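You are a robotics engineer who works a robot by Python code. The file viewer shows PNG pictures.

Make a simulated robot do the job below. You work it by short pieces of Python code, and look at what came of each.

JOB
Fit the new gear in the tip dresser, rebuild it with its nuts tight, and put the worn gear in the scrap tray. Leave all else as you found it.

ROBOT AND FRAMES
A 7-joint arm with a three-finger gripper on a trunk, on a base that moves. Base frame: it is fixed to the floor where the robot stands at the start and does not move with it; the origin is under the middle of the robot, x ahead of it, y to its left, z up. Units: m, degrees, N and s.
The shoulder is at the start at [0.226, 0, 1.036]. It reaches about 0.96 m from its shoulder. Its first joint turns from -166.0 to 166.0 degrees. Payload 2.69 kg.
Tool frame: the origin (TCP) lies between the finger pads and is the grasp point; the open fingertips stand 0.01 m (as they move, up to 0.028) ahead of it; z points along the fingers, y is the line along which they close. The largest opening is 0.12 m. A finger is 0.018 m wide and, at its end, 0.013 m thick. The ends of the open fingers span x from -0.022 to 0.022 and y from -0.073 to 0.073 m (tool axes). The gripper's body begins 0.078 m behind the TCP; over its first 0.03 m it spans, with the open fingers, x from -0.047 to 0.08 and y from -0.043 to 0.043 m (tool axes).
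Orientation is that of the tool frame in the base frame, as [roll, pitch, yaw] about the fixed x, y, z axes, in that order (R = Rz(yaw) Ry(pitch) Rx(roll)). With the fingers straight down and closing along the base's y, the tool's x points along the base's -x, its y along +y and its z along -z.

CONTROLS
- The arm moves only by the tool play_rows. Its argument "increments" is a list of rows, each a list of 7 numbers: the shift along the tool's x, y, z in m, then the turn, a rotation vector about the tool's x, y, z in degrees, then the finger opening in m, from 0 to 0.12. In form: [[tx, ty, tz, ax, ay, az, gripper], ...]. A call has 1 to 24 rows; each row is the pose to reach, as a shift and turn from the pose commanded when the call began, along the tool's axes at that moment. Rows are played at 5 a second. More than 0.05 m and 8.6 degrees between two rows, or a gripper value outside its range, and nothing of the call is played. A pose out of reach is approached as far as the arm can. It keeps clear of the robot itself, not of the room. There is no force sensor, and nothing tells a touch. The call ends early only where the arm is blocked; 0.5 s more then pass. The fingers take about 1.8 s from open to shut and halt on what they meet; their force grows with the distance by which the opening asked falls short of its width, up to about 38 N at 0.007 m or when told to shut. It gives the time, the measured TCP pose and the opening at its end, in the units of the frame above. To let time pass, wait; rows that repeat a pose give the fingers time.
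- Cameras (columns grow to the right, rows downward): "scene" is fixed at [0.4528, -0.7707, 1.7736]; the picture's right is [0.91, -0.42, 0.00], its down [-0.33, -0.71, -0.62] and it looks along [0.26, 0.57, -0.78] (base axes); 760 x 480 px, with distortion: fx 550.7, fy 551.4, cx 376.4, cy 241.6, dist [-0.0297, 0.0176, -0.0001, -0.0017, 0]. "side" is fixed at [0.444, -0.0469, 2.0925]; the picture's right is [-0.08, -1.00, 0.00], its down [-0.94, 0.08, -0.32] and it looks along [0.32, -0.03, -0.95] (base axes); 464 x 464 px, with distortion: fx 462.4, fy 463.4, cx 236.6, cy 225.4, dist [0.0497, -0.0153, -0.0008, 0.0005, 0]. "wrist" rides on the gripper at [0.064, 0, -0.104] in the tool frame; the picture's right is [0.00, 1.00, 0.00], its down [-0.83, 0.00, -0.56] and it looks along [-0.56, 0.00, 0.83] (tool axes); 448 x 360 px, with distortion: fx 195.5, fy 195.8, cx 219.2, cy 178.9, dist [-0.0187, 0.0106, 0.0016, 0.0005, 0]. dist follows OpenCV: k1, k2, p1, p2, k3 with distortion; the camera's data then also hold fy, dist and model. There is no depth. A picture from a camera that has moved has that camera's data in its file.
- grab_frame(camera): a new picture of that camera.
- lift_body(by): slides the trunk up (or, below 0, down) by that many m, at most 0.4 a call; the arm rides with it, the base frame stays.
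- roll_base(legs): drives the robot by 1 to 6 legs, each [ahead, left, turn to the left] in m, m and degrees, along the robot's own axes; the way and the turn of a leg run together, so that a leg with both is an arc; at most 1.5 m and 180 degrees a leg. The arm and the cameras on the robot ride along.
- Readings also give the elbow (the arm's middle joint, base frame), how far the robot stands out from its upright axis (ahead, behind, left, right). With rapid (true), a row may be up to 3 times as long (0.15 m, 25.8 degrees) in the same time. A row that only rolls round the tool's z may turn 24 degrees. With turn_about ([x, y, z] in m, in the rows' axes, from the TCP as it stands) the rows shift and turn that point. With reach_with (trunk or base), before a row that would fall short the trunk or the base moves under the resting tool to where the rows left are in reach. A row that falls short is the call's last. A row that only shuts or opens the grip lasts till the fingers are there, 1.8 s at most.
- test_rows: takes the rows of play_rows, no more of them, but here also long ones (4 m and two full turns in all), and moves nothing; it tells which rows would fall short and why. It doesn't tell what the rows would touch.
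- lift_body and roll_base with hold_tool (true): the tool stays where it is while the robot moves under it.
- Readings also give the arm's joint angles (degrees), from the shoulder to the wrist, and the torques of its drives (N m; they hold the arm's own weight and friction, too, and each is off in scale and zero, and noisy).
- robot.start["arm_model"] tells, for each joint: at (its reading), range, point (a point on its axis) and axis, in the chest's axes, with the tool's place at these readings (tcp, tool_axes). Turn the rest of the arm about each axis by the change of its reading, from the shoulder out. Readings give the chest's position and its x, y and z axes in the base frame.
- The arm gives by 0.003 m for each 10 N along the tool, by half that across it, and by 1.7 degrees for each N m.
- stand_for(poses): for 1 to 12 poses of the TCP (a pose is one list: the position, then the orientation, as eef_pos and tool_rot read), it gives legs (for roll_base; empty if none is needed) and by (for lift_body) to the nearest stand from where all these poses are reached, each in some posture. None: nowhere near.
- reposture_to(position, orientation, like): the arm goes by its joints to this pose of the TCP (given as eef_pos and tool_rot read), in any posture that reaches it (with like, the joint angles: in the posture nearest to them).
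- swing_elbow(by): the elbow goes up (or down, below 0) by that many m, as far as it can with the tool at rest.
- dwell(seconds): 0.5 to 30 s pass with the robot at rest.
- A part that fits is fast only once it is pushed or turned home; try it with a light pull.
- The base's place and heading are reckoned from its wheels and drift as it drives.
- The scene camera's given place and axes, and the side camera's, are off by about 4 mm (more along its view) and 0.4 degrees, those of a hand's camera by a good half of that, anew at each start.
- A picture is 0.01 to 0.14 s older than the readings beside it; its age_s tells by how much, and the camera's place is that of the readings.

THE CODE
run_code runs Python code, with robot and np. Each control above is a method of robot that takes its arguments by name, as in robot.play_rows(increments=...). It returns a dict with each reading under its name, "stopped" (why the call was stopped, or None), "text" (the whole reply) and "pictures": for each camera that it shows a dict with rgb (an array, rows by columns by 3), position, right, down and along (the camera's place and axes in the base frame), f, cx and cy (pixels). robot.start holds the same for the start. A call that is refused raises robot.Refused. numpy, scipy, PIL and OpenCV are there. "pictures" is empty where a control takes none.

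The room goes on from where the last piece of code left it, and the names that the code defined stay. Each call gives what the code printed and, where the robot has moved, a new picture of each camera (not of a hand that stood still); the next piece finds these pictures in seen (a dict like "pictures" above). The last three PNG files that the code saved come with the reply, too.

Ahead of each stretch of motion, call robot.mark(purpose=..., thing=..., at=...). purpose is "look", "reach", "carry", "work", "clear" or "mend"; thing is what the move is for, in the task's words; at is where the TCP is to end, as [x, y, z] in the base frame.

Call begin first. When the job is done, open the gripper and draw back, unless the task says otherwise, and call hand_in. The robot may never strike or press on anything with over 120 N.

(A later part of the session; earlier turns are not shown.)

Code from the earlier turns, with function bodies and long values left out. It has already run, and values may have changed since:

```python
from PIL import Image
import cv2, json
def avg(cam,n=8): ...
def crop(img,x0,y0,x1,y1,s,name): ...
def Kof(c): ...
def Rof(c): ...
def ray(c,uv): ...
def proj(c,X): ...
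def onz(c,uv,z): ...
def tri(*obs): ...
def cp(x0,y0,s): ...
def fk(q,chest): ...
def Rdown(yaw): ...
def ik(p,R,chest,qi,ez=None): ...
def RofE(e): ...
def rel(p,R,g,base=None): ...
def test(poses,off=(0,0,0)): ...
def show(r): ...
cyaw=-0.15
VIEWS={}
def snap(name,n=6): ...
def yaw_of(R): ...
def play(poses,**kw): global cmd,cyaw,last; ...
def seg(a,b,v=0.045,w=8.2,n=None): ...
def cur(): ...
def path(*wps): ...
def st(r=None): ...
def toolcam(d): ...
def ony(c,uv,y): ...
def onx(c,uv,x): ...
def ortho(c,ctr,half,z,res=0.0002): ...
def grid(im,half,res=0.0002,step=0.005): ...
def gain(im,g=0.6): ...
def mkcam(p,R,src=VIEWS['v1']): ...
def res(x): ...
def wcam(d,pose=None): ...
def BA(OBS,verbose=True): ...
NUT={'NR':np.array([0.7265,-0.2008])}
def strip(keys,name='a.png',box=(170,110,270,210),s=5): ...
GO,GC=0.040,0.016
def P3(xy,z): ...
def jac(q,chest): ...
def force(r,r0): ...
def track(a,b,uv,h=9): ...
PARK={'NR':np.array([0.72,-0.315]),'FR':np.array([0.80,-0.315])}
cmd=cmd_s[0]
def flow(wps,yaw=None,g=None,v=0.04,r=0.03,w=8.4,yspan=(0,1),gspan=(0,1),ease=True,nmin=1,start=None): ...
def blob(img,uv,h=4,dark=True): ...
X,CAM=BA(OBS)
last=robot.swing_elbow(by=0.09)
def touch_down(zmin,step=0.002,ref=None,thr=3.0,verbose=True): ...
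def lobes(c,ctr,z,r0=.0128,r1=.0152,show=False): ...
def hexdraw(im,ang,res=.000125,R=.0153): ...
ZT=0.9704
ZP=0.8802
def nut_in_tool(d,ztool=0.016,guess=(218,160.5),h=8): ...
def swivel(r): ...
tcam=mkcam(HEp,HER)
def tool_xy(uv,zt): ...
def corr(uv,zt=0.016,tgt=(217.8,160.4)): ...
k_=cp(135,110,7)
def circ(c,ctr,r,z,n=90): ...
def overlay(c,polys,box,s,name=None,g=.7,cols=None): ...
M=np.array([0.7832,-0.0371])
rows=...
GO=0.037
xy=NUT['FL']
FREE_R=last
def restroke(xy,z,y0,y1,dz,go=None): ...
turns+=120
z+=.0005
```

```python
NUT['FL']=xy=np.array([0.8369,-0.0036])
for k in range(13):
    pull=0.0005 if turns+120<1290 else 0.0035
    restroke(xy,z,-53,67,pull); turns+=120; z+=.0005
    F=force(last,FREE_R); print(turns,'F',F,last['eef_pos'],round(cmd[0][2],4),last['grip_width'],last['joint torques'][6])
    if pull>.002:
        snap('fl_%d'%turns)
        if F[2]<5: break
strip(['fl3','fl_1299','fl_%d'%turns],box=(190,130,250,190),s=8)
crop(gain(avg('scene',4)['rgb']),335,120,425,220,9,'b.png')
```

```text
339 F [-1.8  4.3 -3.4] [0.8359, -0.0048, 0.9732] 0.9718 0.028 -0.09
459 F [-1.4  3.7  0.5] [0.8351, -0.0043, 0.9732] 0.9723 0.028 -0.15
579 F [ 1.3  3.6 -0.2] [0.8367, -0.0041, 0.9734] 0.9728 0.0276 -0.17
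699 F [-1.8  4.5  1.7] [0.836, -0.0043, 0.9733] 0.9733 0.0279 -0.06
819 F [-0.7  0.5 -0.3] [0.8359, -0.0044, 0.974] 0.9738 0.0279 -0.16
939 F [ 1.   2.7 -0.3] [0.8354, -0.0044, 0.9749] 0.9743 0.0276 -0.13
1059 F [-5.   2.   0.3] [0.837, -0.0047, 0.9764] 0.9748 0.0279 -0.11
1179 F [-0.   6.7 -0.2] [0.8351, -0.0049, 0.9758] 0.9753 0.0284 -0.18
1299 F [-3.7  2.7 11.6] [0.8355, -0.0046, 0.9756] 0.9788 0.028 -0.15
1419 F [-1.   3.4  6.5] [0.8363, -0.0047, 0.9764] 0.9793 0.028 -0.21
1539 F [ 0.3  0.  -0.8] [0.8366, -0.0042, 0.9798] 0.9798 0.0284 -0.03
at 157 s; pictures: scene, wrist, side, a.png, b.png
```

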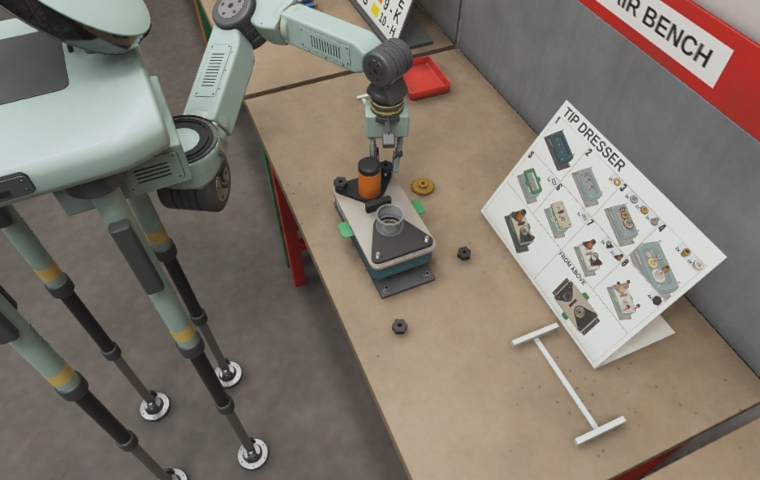

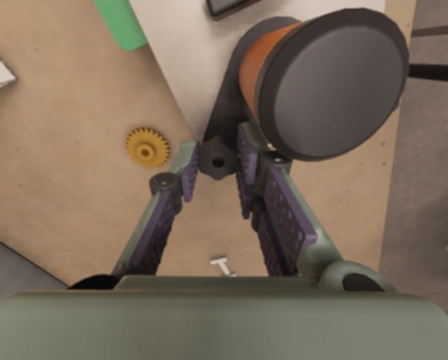

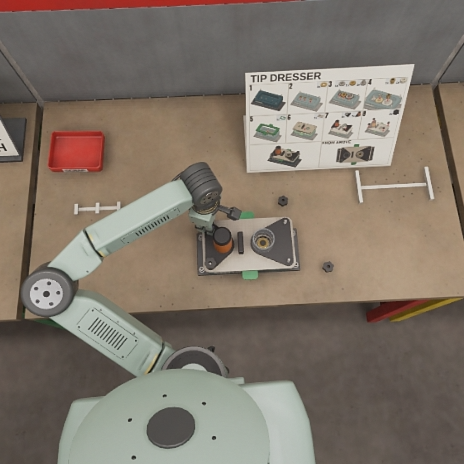

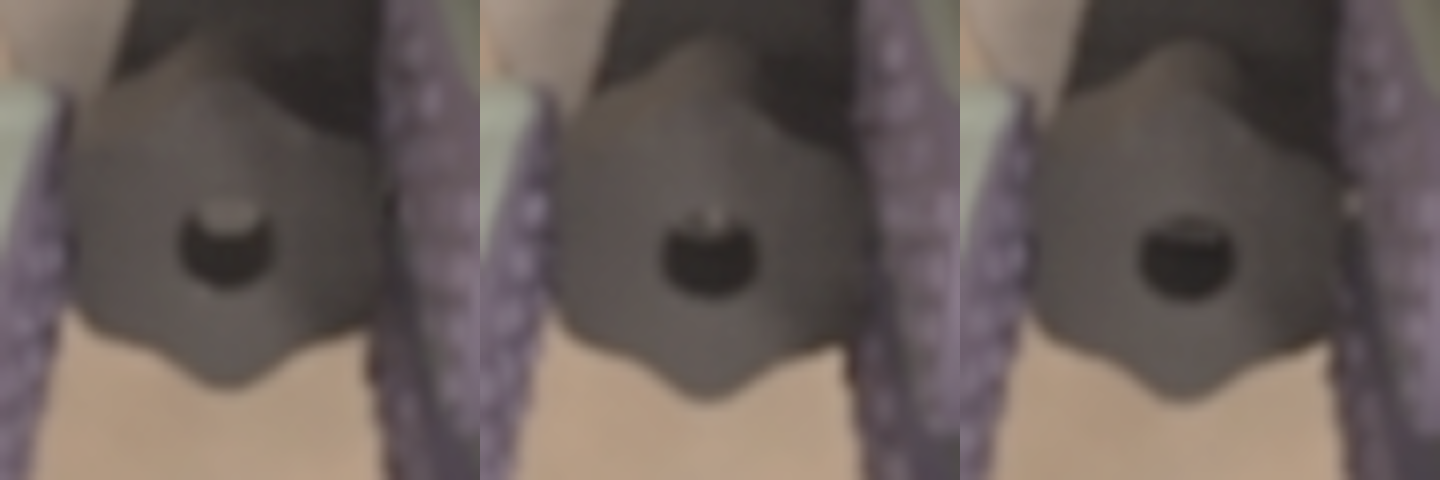

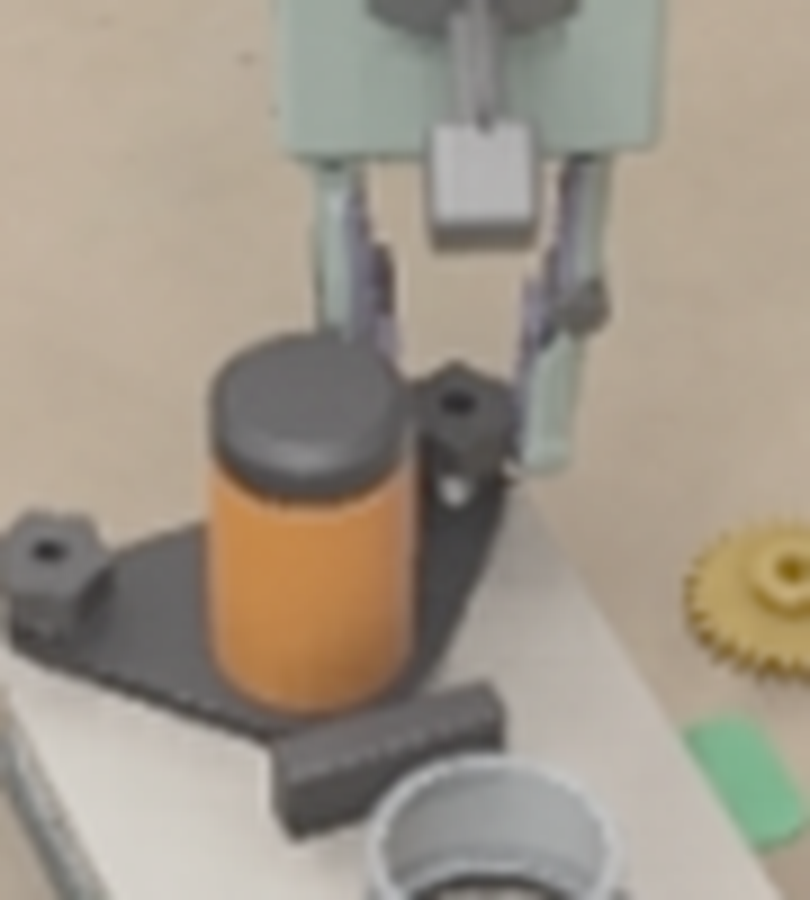

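```python
NUT['FL']=np.array([0.8368,-0.0041]); PARK['FL']=np.array([0.85,0.11]); PYAW={'NR':98,'FR':108,'FL':20}
def park_nut(k,name,via=()):
    robot.mark(purpose='carry',thing=name,at=[*PARK[k],ZP])
    rows=seg(cur(),(P3(cmd[0],0.992),cyaw,GC),n=2)
    rows+=flow([P3(cmd[0],1.003),*via,P3(PARK[k],1.003),P3(PARK[k],0.888)],yaw=PYAW[k],r=[0.011]+[.03]*len(via)+[0.04],start=rows[-1],yspan=(.1,.95))
    rows+=seg(rows[-1],(P3(PARK[k],0.883),PYAW[k],GC),n=1)
    play(rows); st(); print(last['elbow']); ref=last
    print(touch_down(0.876,0.003,ref))
park_nut('FL','far left nut'); snap('p6')
```

```text
t 159.4 pos [0.8485, 0.1095, 0.8856] err mm [-1.5 -0.5  2.6] yaw 20.0 rot err [-0.2  0.2  0.1] g 0.0284 q7 108.3 tau [-0.3, 15.87, -9.3, -1.81, -0.14, 0.05, -0.09]
[0.5974, 0.368, 1.0798]
z 0.88 read [0.8491, 0.1099, 0.8809] F [ 0.4 -0.4 -1. ]
z 0.877 read [0.849, 0.1095, 0.8819] F [ 2.1 -0.4 -9.5]
True
at 161 s; pictures: scene, wrist, side
```

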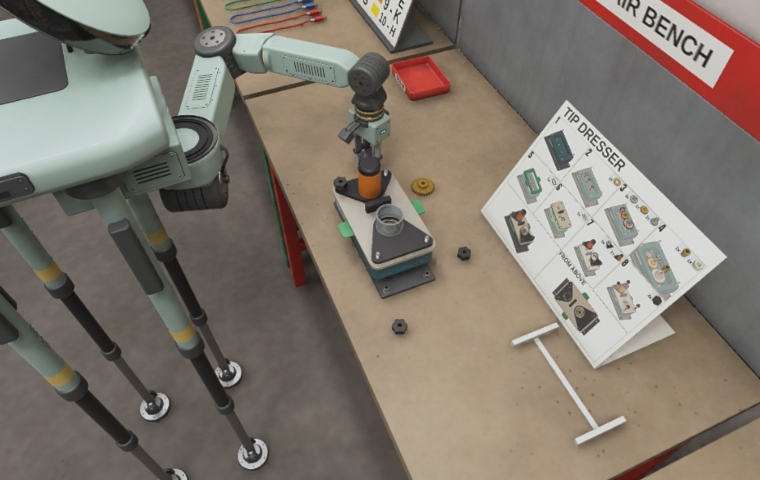

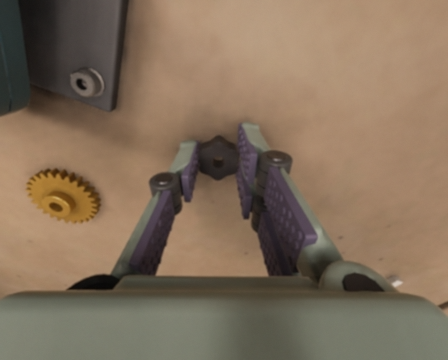

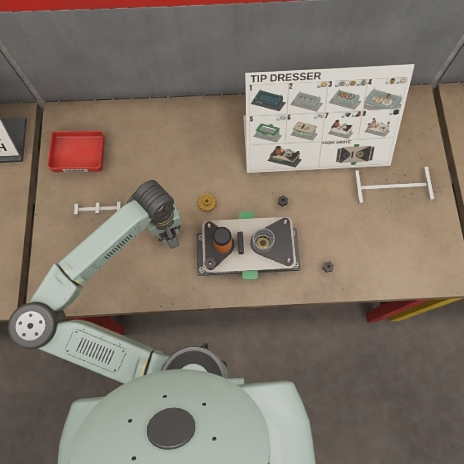

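```python
robot.mark(purpose='clear',thing='far left nut',at=[*PARK['FL'],0.92])
play([(P3(PARK['FL'],.8798),20,GC),(P3(PARK['FL'],.8798),20,GO)]); snap('p7')
NUT['NL']=np.array([0.7325,-0.0009])
robot.mark(purpose='reach',thing='near left nut',at=[*NUT['NL'],ZT])
rows=seg(cur(),(P3(PARK['FL'],0.90),20,GO),n=1)
rows+=flow([P3(PARK['FL'],1.005),P3(NUT['NL'],1.005),P3(NUT['NL'],0.988)],yaw=-32,r=[0.06,0.015],start=rows[-1],yspan=(0,.9))
play(rows); st(); print(last['elbow'],last['joint angles'],[l for l in last['text'].split('\n') if 'allow' in l]); d=snap('nl0'); FREE_R=last
strip(['p7','nl0'],box=(170,110,270,210),s=7)
```

```text
t 163.7 pos [0.7302, -0.0028, 0.9883] err mm [-2.3 -1.9  0.3] yaw -32.0 rot err [ 0.1 -0.2  0.1] g 0.037 q7 133.8 tau [-0.45, 12.09, -7.63, -4.6, -0.12, 0.04, -0.09]
[0.6269, 0.3349, 1.1502] [-64.7, 105.3, 59.0, 135.9, 57.0, 99.1, 133.8] ["joints allow a turn about the tool's z of: [40.0, -50.0]"]
at 164 s; pictures: scene, wrist, side, a.png
```

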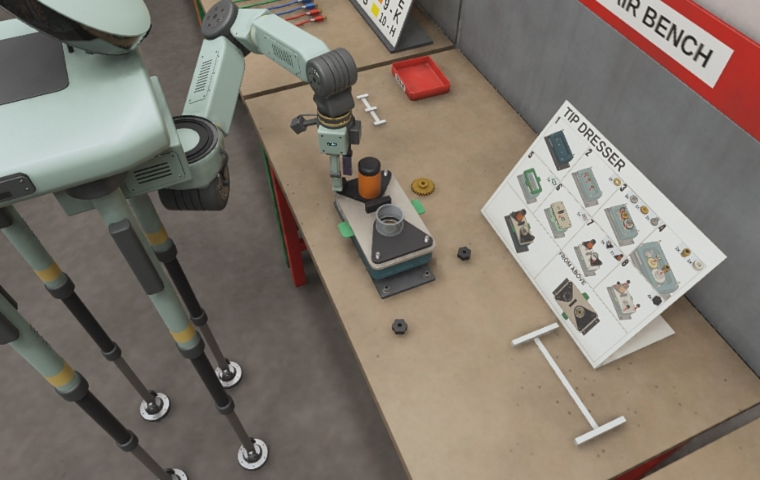

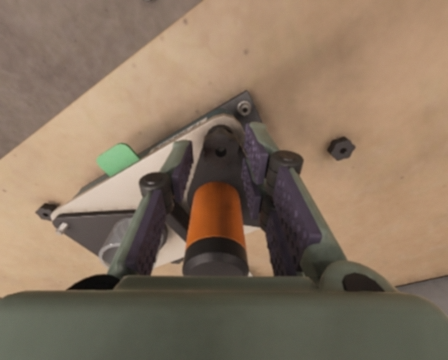

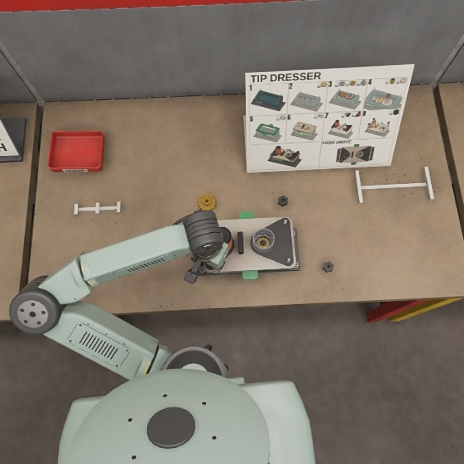

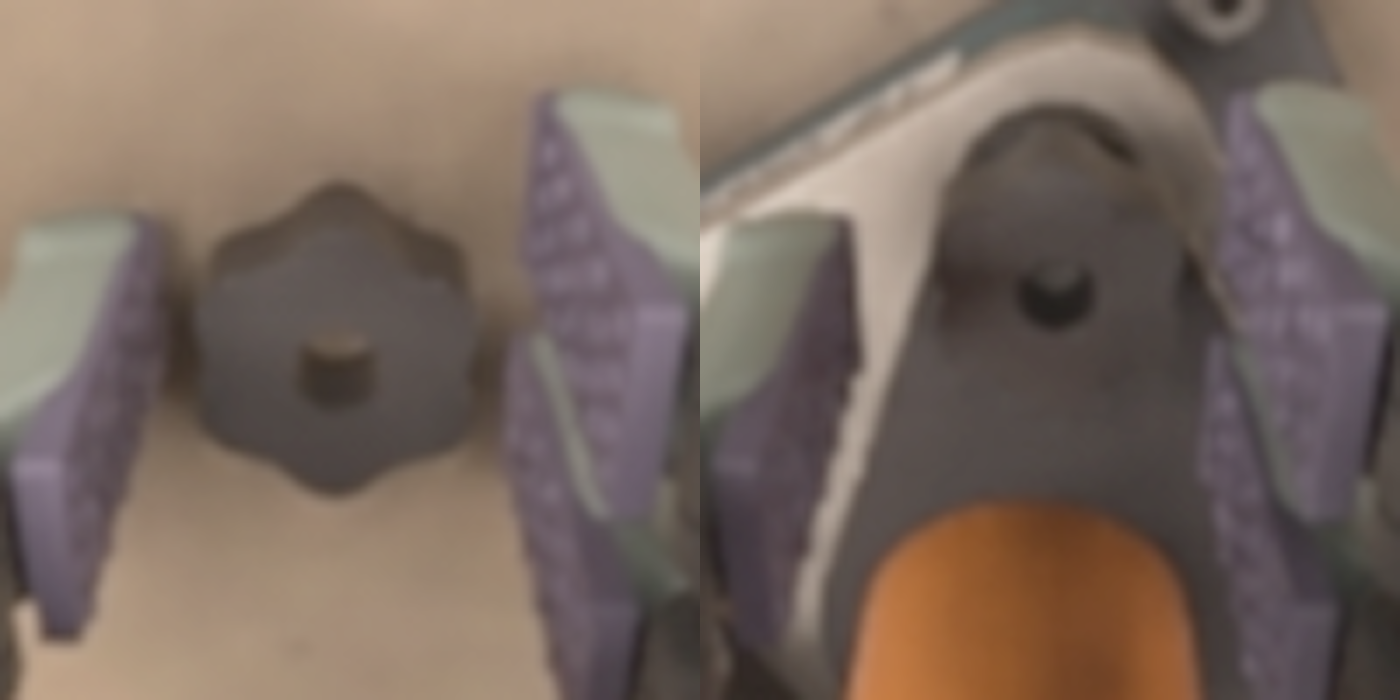

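```python
def testp(poses): return robot.test_rows(increments=[rel(p,Rdown(y),g) for p,y,g in poses])['text']
xy=NUT['NL']
print(last['text'])
a=(P3(xy,ZT),-32,GO)
print(testp([a]+seg(a,(P3(xy,ZT),182,GO),w=23.9)))
print(testp([a]+seg(a,(P3(xy,ZT),-62,GO),w=23.9)))
print(corr((220.4,151.6),0.0336,(217.85,148.3)))
d=robot.grab_frame(camera='wrist')['pictures']['wrist']; print(d['position'],VIEWS['nl0']['position'],last['pictures']['wrist']['position'])
```

```text
clock: 163.7
eef_pos: [0.7302, -0.0028, 0.9883]
tool_rot: [179.8, 0.1, 148.1]
grip_width: 0.037
joint angles: [-64.7, 105.3, 59.0, 135.9, 57.0, 99.1, 133.8]
joint torques: [-0.45, 12.09, -7.63, -4.6, -0.12, 0.04, -0.09]
elbow: [0.6269, 0.3349, 1.1502]
joints allow a turn about the tool's z of: [40.0, -50.0]
trunk travel left (down, up): [-0.613, 0.0]
robot x, y, heading: [0.2302, 0.0387, 0.1]
stands out: [0.55, 0.306, 0.359, 0.306]
chest position: [0.3543, 0.0404, 1.0362]
chest axes: [[1.0, -0.0012, -0.0002], [0.0012, 1.0, 0.0], [0.0002, 0.0, 1.0]]
would fall short: row 9, 10 (row 9: joint 6, 7 at its end (1 is at the shoulder); short by 0.002 m and 121.0 degrees; another posture of the arm reaches the last pose; with reach_with the robot looks for a place from which the rows are in reach)
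every row is in reach
[0.0033 0.0002]
Traceback (most recent call last):
  File "code39", line 9, in <module>
    d=robot.grab_frame(camera='wrist')['pictures']['wrist']; print(d['position'],VIEWS['nl0']['position'],last['pictures']['wrist']['position'])
                                                                                                          ~~~~~~~~~~~~~~~~^^^^^^^^^
KeyError: 'wrist'
at 164 s; pictures: scene, wrist, side
```

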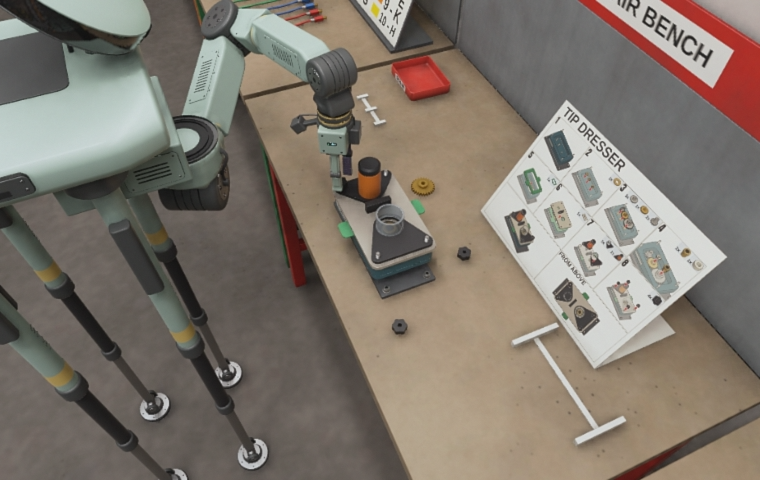

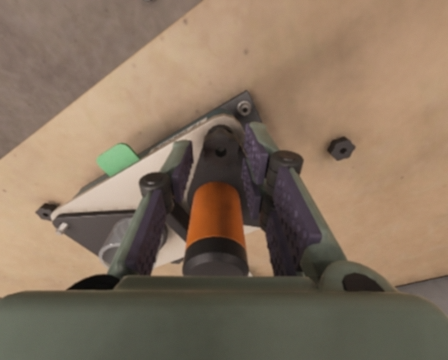

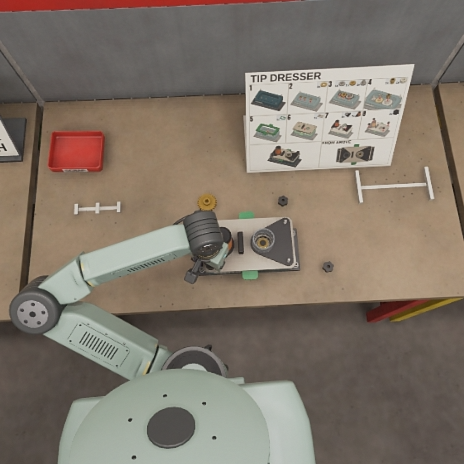

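```python
def relz(p,y,g):
    return [float(x) for x in list(cmd[1].T@(np.array(p)-cmd[0]))+[0,0,-(y-cyaw),g]]
def testp(poses): return robot.test_rows(increments=[relz(*q) for q in poses])['text']
print(rel(P3(xy,ZT),Rdown(10),GO),relz(P3(xy,ZT),10,GO))
print(testp([a]+seg(a,(P3(xy,ZT),182,GO),w=23.9)))
print(testp([a]+seg(a,(P3(xy,ZT),182,GO),w=10)))
print(testp(seg(cur(),(cmd[0],182,GO),w=10)))
```

```text
[0.0, 0.0, 0.01759999999999995, 0.0, 0.0, -42.0, 0.037] [0.0, 0.0, 0.01759999999999995, 0.0, 0.0, -42.0, 0.037]
every row is in reach
every row is in reach
every row is in reach
at 164 s; pictures: scene, wrist, side
```

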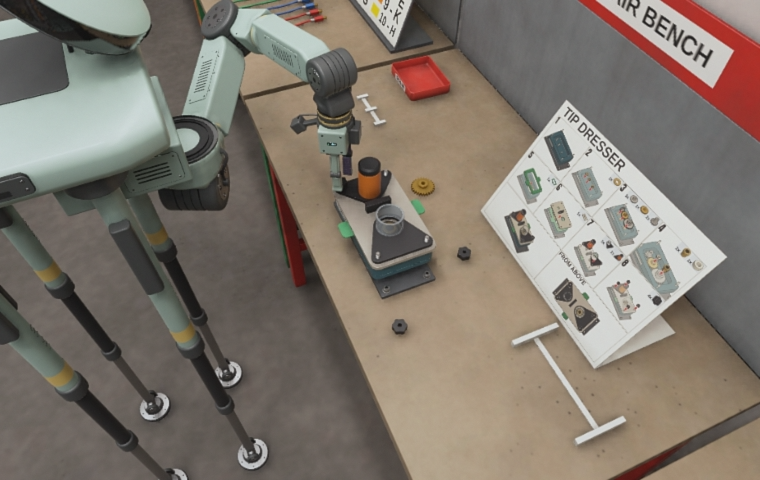

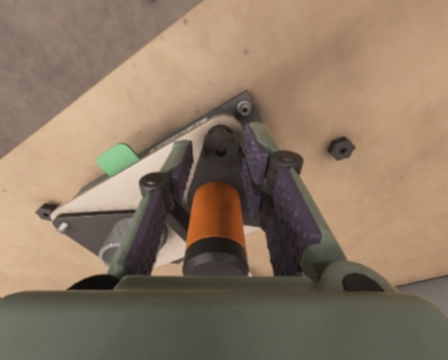

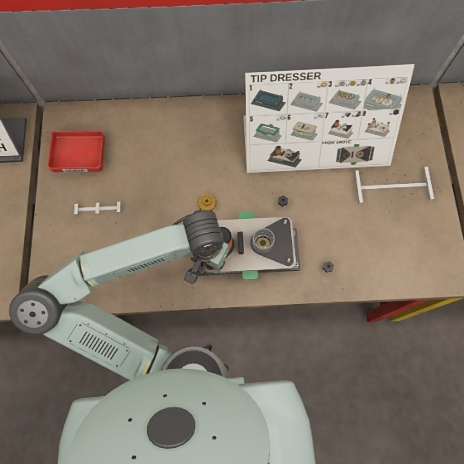

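```python
xy=NUT['NL']+[0.0015,0.0003]
play(seg(cur(),(P3(xy,ZT),-32,GO),n=2)); st(); d=snap('nl1'); FREE_R=last
print([l for l in last['text'].split('\n') if 'allow' in l])
strip(['v3','nl1'],box=(190,130,250,190),s=10)
```

```text
t 164.5 pos [0.7321, -0.0001, 0.9713] err mm [-1.9  0.5  0.9] yaw -32.0 rot err [-0.1 -0.   0.2] g 0.037 q7 133.8 tau [0.32, 12.63, -7.24, -3.57, 0.05, -0.09, -0.18]
["joints allow a turn about the tool's z of: [40.0, -60.0]"]
at 165 s; pictures: scene, wrist, side, a.png
```

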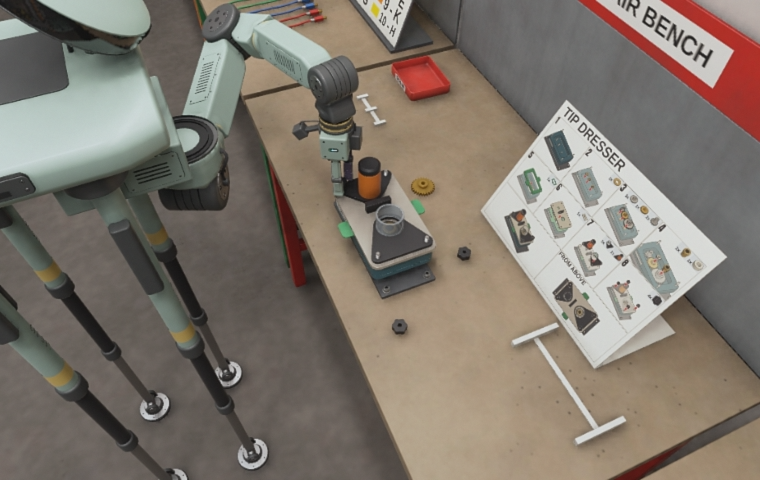

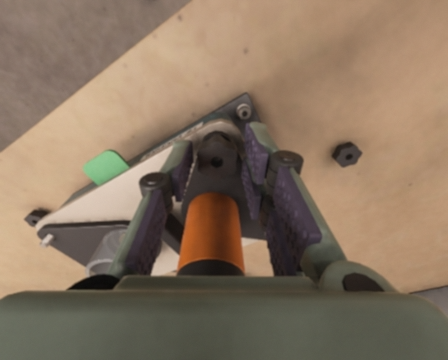

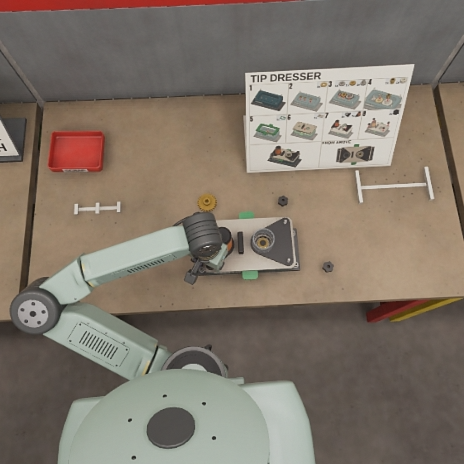

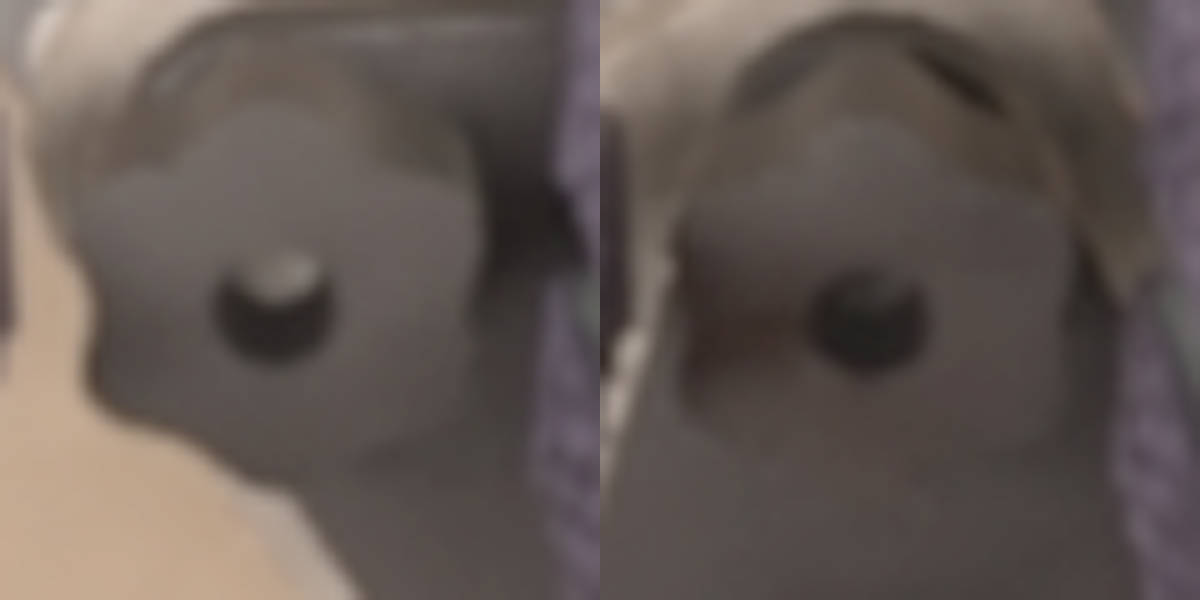

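```python
NUT['NL']=xy=np.array([0.7338,-0.0014])
robot.mark(purpose='work',thing='near left nut',at=[*xy,0.98])
play([(P3(xy,ZT),-32,GO),(P3(xy,ZT),-32,GC)]+seg((P3(xy,ZT),-32,GC),(P3(xy,ZT),-16,GC),n=2)+seg((P3(xy,ZT),-16,GC),(P3(xy,ZT+.0004),54,GC),w=23.5)); st(); print(force(last,FREE_R),last['elbow'],[l for l in last['text'].split('\n') if 'allow' in l]); snap('nl2')
if np.linalg.norm(force(last,FREE_R))<14:
    play(seg(cur(),(P3(xy,ZT+.0009),178,GC),w=23.5)); st(); print(force(last,FREE_R),last['elbow']); snap('nl3')
    turns=210; z=ZT+.0009
    strip(['nl1','nl2','nl3'],box=(190,130,250,190),s=8)
    crop(gain(avg('scene',4)['rgb']),305,130,405,230,9,'b.png')
```

```text
t 167.0 pos [0.734, -0.0002, 0.9723] err mm [0.2 1.2 1.5] yaw 54.0 rot err [ 0.2 -0.3  0.4] g 0.0277 q7 50.5 tau [0.44, 10.83, -7.78, -3.85, -0.77, -0.9, -0.2]
[-1.9 -3.8  2. ] [0.6123, 0.3384, 1.1702] ["joints allow a turn about the tool's z of: [130.0, -40.0]"]
t 168.6 pos [0.7307, 0.0002, 0.9726] err mm [-3.1  1.6  1.3] yaw 178.0 rot err [0.  0.3 0.5] g 0.0277 q7 -72.9 tau [0.71, 11.96, -8.21, -5.64, 0.97, -1.92, -0.13]
[ 6.1 -5.9  0.3] [0.6058, 0.3366, 1.1738]
at 169 s; pictures: scene, wrist, side, a.png, b.png
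```

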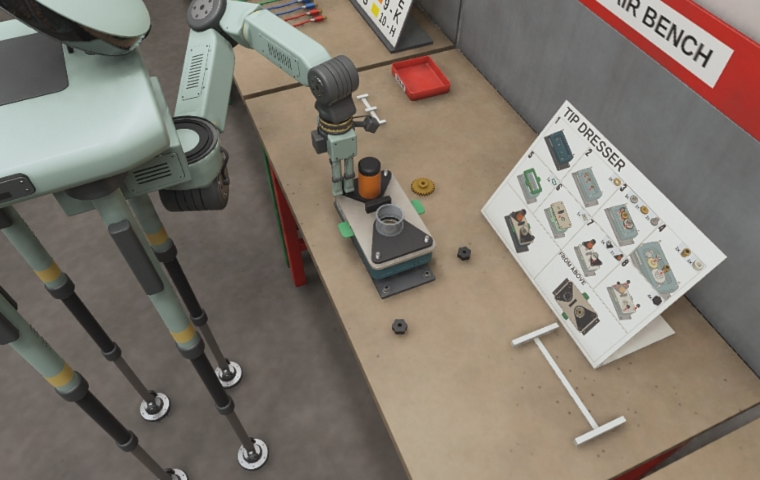

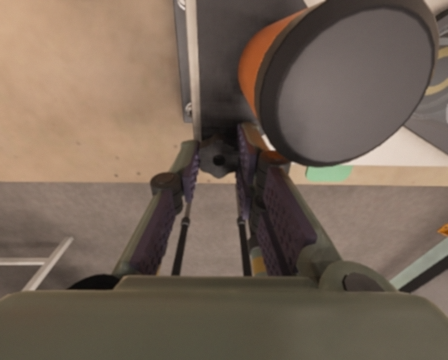

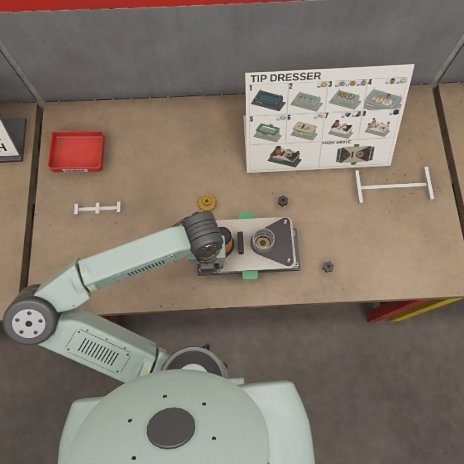

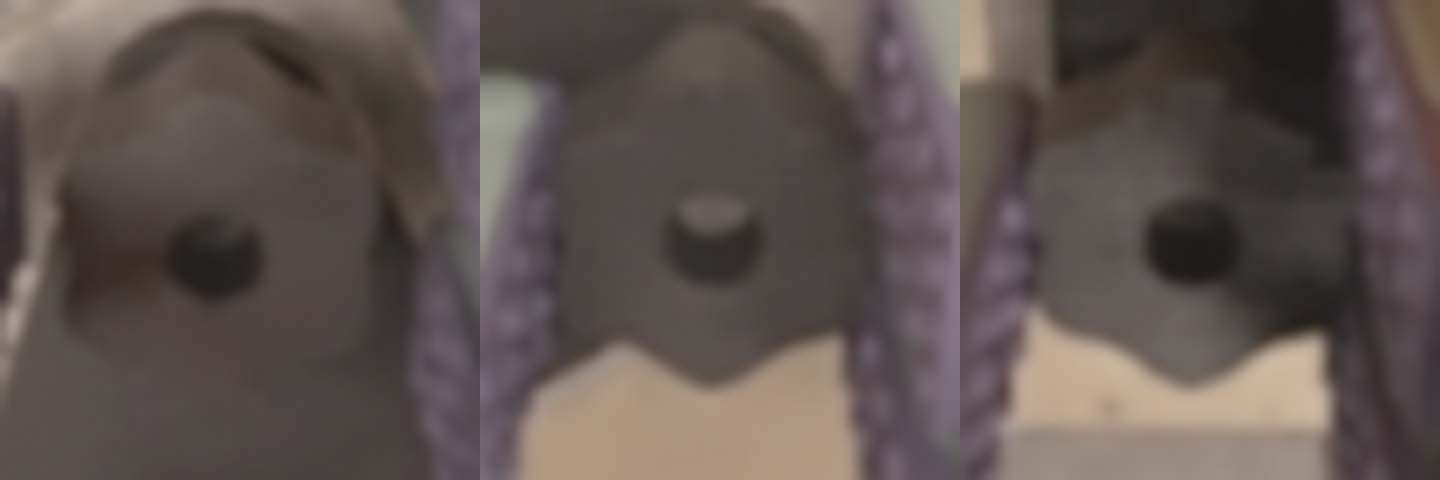

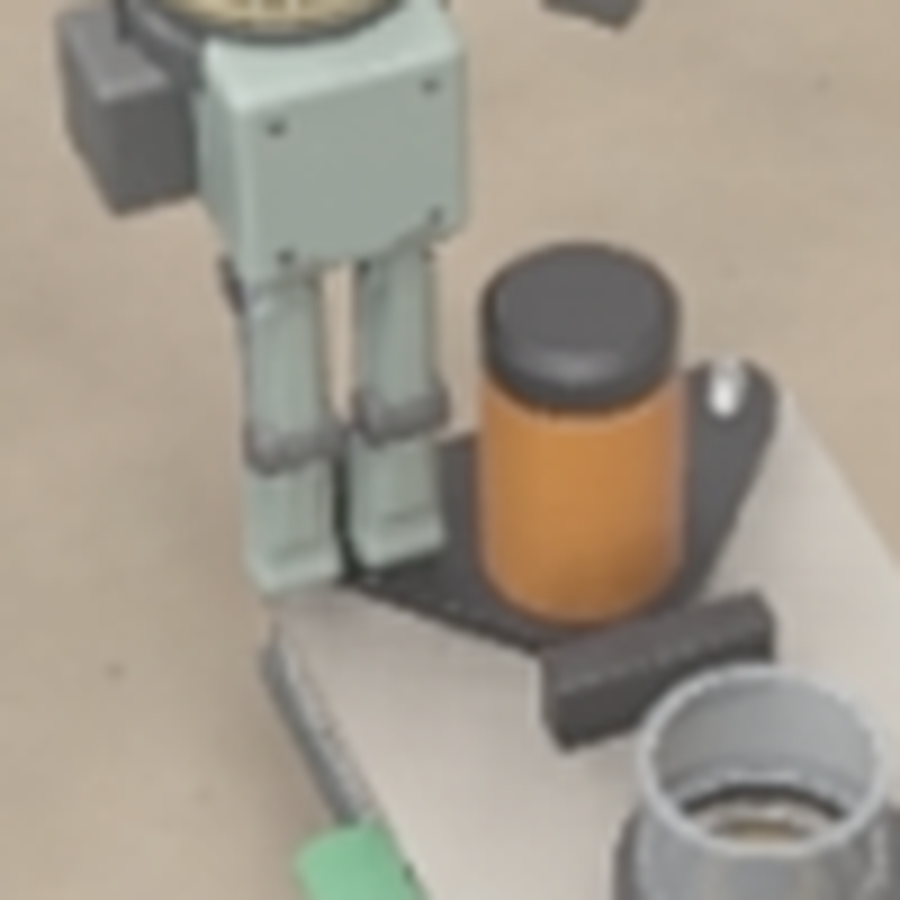

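```python
NUT['NL']=xy=np.array([0.7333,-0.0007])
for k in range(5):
    restroke(xy,z,-62,178,.001); turns+=240; z+=.001
    F=force(last,FREE_R); print(turns,'F',F,last['eef_pos'],round(cmd[0][2],4),last['grip_width'],last['joint torques'][6])
restroke(xy,z,58,148,.0035); turns+=90
F=force(last,FREE_R); print(turns,'F',F,last['eef_pos'],round(cmd[0][2],4),last['grip_width'],last['joint torques'][6]); snap('nl4')
strip(['nl3','nl4'],box=(190,130,250,190),s=8)
crop(gain(avg('scene',4)['rgb']),305,130,405,230,9,'b.png')
```

```text
450 F [ 3.7 -2.4 -2.7] [0.7315, 0.0002, 0.9721] 0.9723 0.0277 -0.07
690 F [-0.1  0.3  1.3] [0.7313, -0.0008, 0.9746] 0.9733 0.0284 -0.15
930 F [ 3.4 -0.6  1.2] [0.7311, 0.0002, 0.9746] 0.9743 0.0277 -0.13
1170 F [ 3.3 -2.  -0.2] [0.7314, 0.0002, 0.9751] 0.9753 0.0282 -0.1
1410 F [ 2.9 -1.8  0.5] [0.7326, -0.001, 0.9767] 0.9763 0.0282 -0.08
1500 F [ 1.6 -1.4  0.4] [0.7322, 0.001, 0.9816] 0.9798 0.0282 0.0
at 207 s; pictures: scene, wrist, side, a.png, b.png
```

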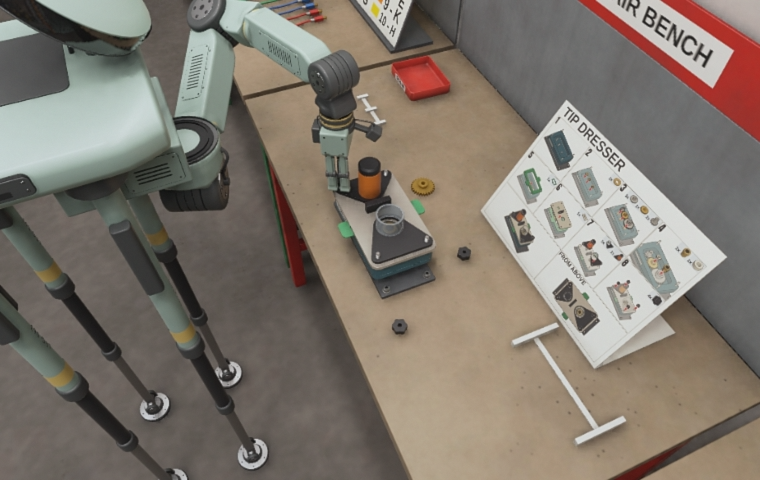

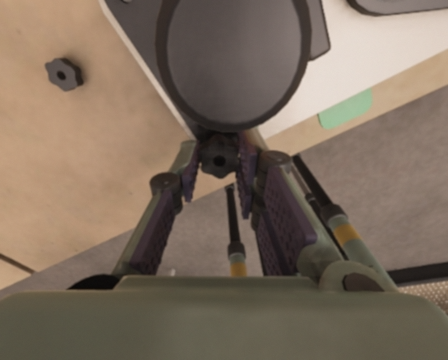

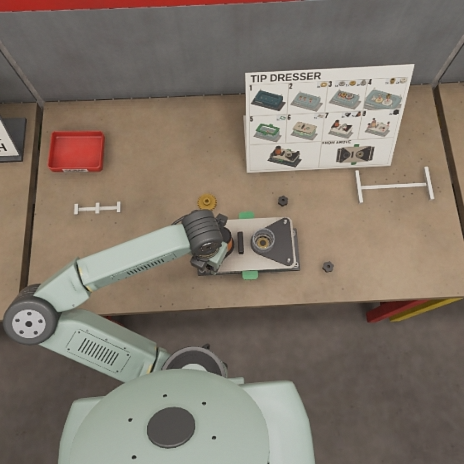

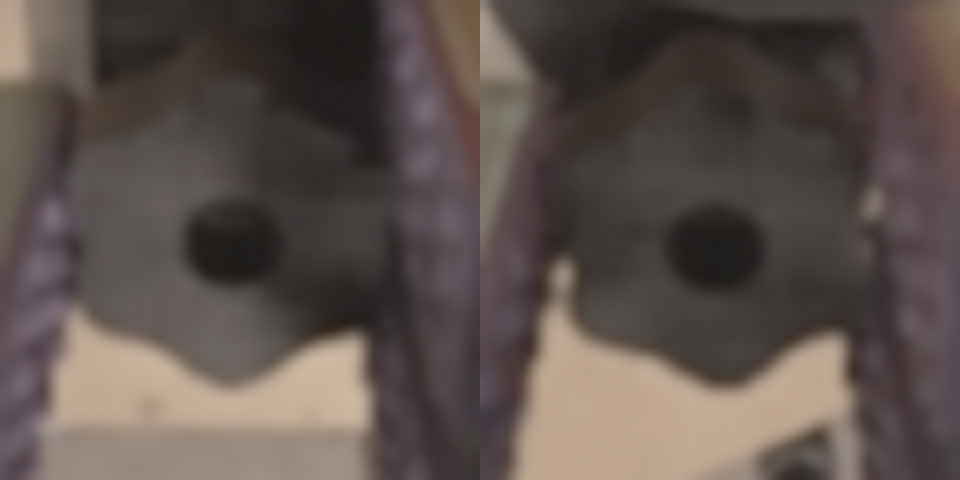

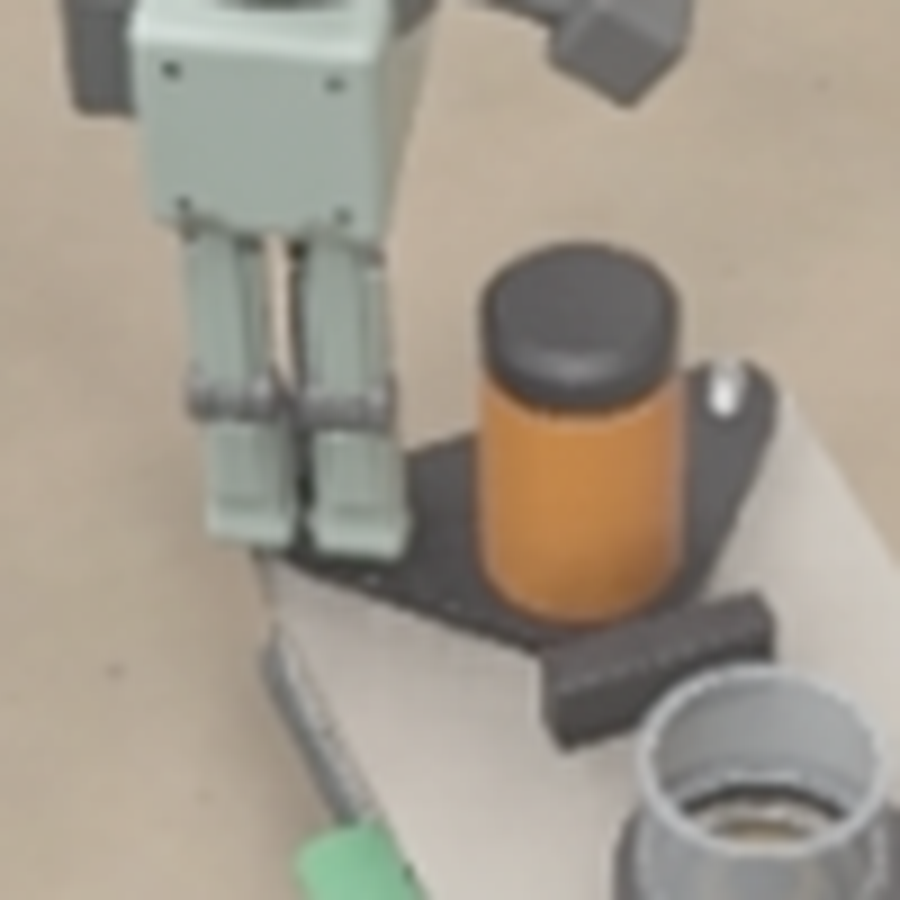

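```python
NUT['NL']=np.array([0.7331,-0.0005]); PARK['NL']=np.array([0.77,0.11]); PYAW['NL']=195
robot.mark(purpose='carry',thing='near left nut',at=[*PARK['NL'],ZP])
k='NL'
rows=seg(cur(),(P3(cmd[0],0.992),cyaw,GC),n=2)
rows+=flow([P3(cmd[0],1.003),(0.735,0.05,1.003),P3(PARK[k],1.0),P3(PARK[k],0.888)],yaw=PYAW[k],r=[0.011,.03,.04],start=rows[-1],yspan=(.3,.95))
rows+=seg(rows[-1],(P3(PARK[k],0.883),PYAW[k],GC),n=1)
play(rows); st(); ref=last
play([(P3(PARK[k],0.8795),PYAW[k],GC)]); st(); print(force(last,ref)); snap('p8')
```

```text
t 210.1 pos [0.769, 0.1083, 0.8814] err mm [-1.  -1.7 -1.6] yaw 195.0 rot err [-0.2  0.   0.2] g 0.0282 q7 -69.2 tau [-0.73, 12.26, -8.55, -2.43, 0.1, -0.14, -0.04]
t 210.5 pos [0.7687, 0.1084, 0.8814] err mm [-1.3 -1.6  1.9] yaw 195 rot err [-0.2  0.   0.2] g 0.0282 q7 -69.2 tau [0.27, 11.64, -6.02, -1.55, 0.23, -0.29, -0.14]
[ 0.8 -0.6 -8.9]
at 211 s; pictures: scene, wrist, side
```

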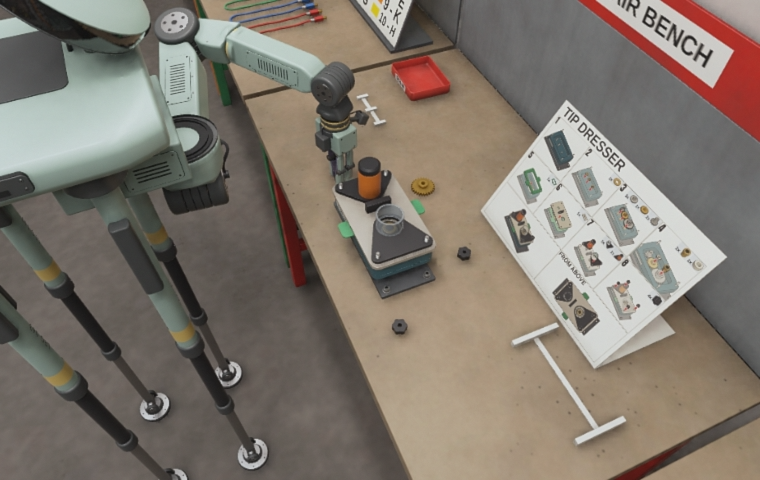

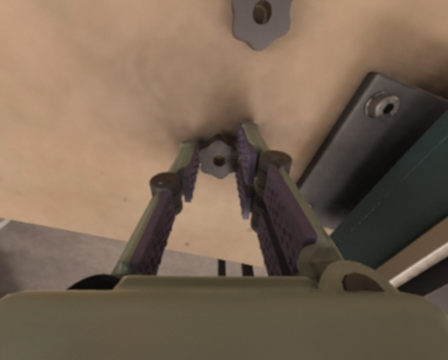

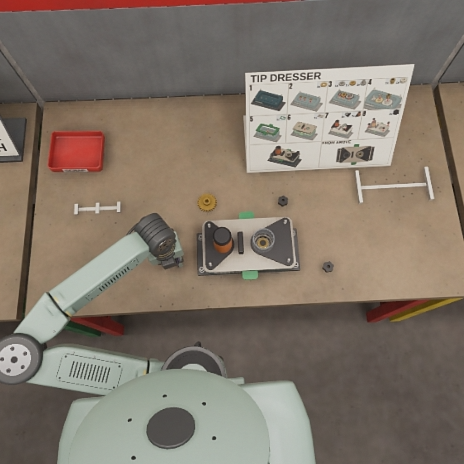

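```python
def setg(rows,g,k): return [(p,y,(g if i>=k else gg)) for i,(p,y,gg) in enumerate(rows)]
robot.mark(purpose='clear',thing='near left nut',at=[*PARK['NL'],0.92])
play([(P3(PARK['NL'],.881),195,GC),(P3(PARK['NL'],.881),195,GO)]); snap('p9')
MOT=np.array([0.7835,-0.0370]); ZM=1.000
robot.mark(purpose='reach',thing='motor with its bracket',at=[*MOT,ZM])
rows=seg(cur(),(P3(PARK['NL'],0.90),195,GO),n=1)
rows+=flow([P3(PARK['NL'],1.055),P3(MOT,1.055),P3(MOT,1.02)],yaw=268,r=[0.08,0.03],start=rows[-1],yspan=(0,.8))
rows=setg(rows,0.064,2)+[(P3(MOT,1.008),268,.064),(P3(MOT,ZM),268,.064)]
play(rows); st(); print(last['elbow'],last['joint angles']); d=snap('m0'); FREE_R=last
c=wcam(d,cmd)
overlay(c,[circ(c,MOT,.023,.937),circ(c,MOT,.0225,1.012),circ(c,NUT['NL'],.003,.947,20),circ(c,NUT['FL'],.003,.947,20)],(100,40,340,270),5,'a.png')
```

```text
t 214.5 pos [0.782, -0.0372, 1.001] err mm [-1.5 -0.2  1. ] yaw 268 rot err [-0.2  0.3  0.1] g 0.0635 q7 -161.6 tau [-0.3, 12.18, -7.89, -4.31, 0.14, -0.22, -0.13]
[0.653, 0.2985, 1.1928] [-58.1, 113.7, 66.5, 125.6, 57.0, 93.5, -161.6]
at 214 s; pictures: scene, wrist, side, a.png
```

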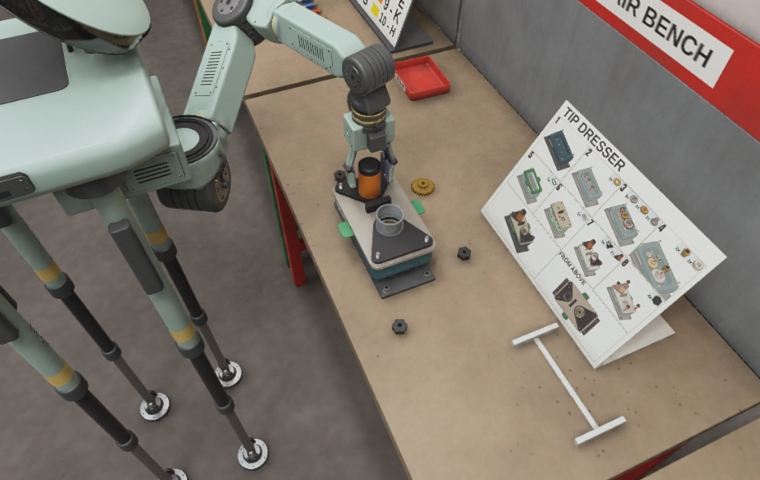

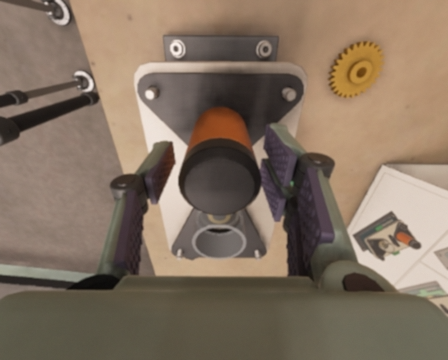

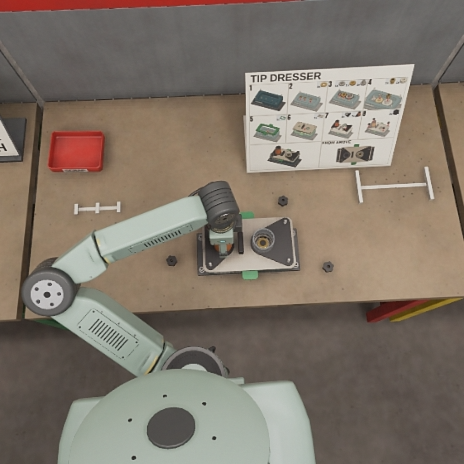

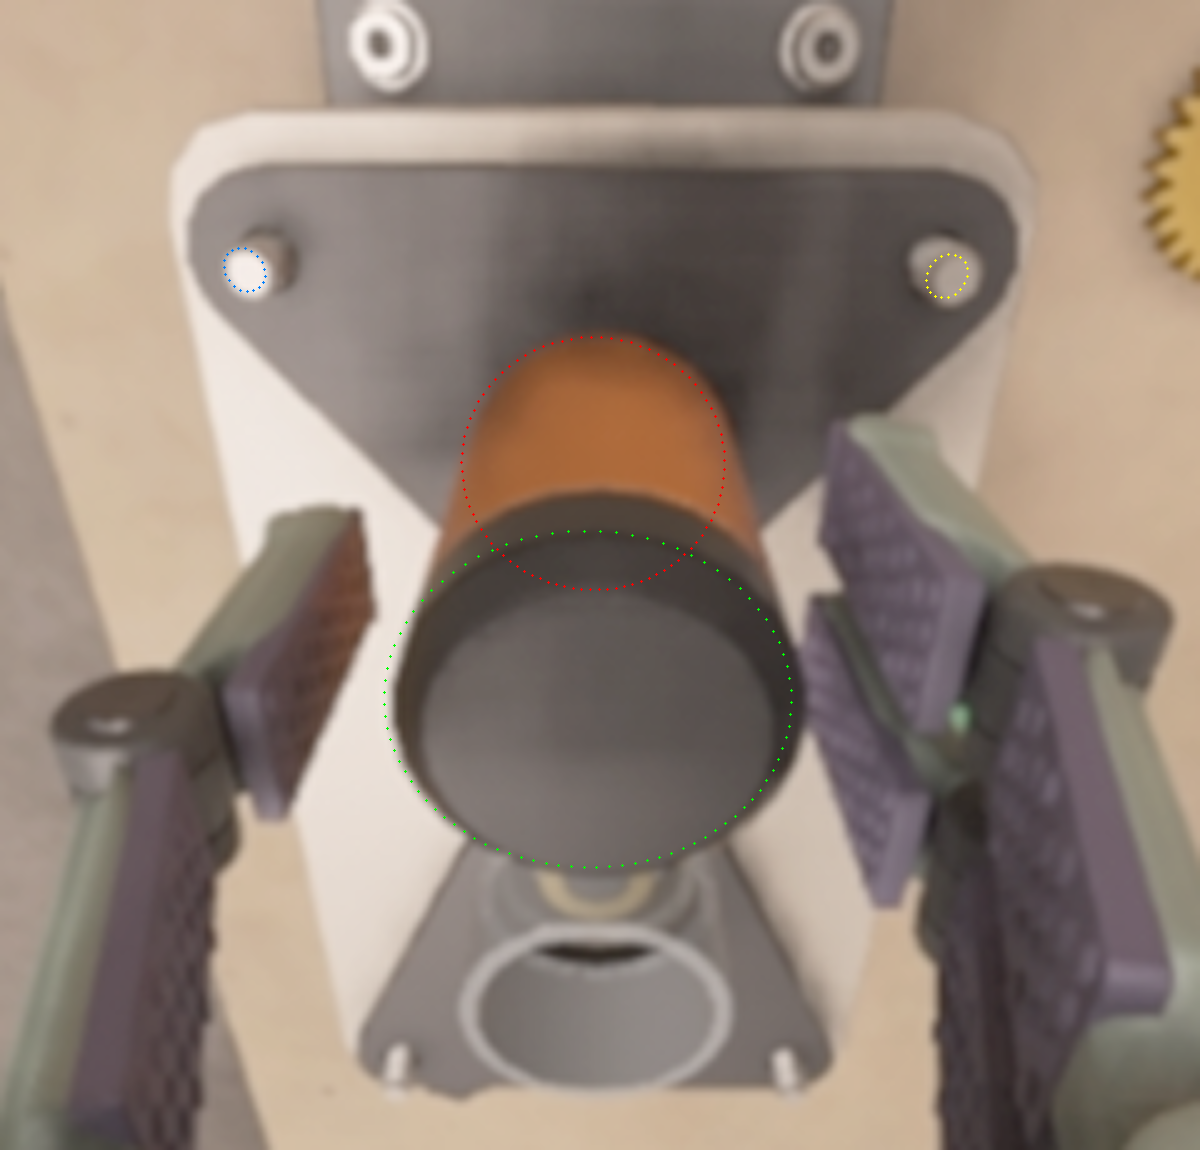

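```python
MOT=np.array([0.7842,-0.0370]); GM=0.034
play([(P3(MOT,ZM),268,.064),(P3(MOT,ZM),268,GM)]); st(); print(force(last,FREE_R)); snap('m1')
robot.mark(purpose='carry',thing='motor with its bracket',at=[0.80,0.22,0.915])
play(seg(cur(),(P3(MOT,ZM+.008),268,GM),n=2)+seg((P3(MOT,ZM+.008),268,GM),(P3(MOT,ZM+.028),268,GM),n=2)); st(); print(force(last,FREE_R)); d=snap('m2')
strip(['m1','m2'],box=(120,40,320,220),s=3.5)
crop(gain(avg('scene',4)['rgb']),315,130,425,230,9,'b.png')
```

```text
t 215.5 pos [0.7841, -0.0386, 1.0002] err mm [-0.1 -1.6  0.2] yaw 268 rot err [-0.2  0.3 -0. ] g 0.0452 q7 -161.4 tau [-1.07, 11.72, -8.45, -4.93, 0.59, -0.03, -0.07]
[1.5 1.3 1.3]
t 216.7 pos [0.7829, -0.0363, 1.0297] err mm [-1.3  0.7  1.7] yaw 268.0 rot err [-0.3  0.2  0.1] g 0.0452 q7 -160.3 tau [-0.38, 13.18, -9.19, -5.49, 0.04, 0.01, -0.01]
[-0.5  0.8  5.9]
at 217 s; pictures: scene, wrist, side, a.png, b.png
```

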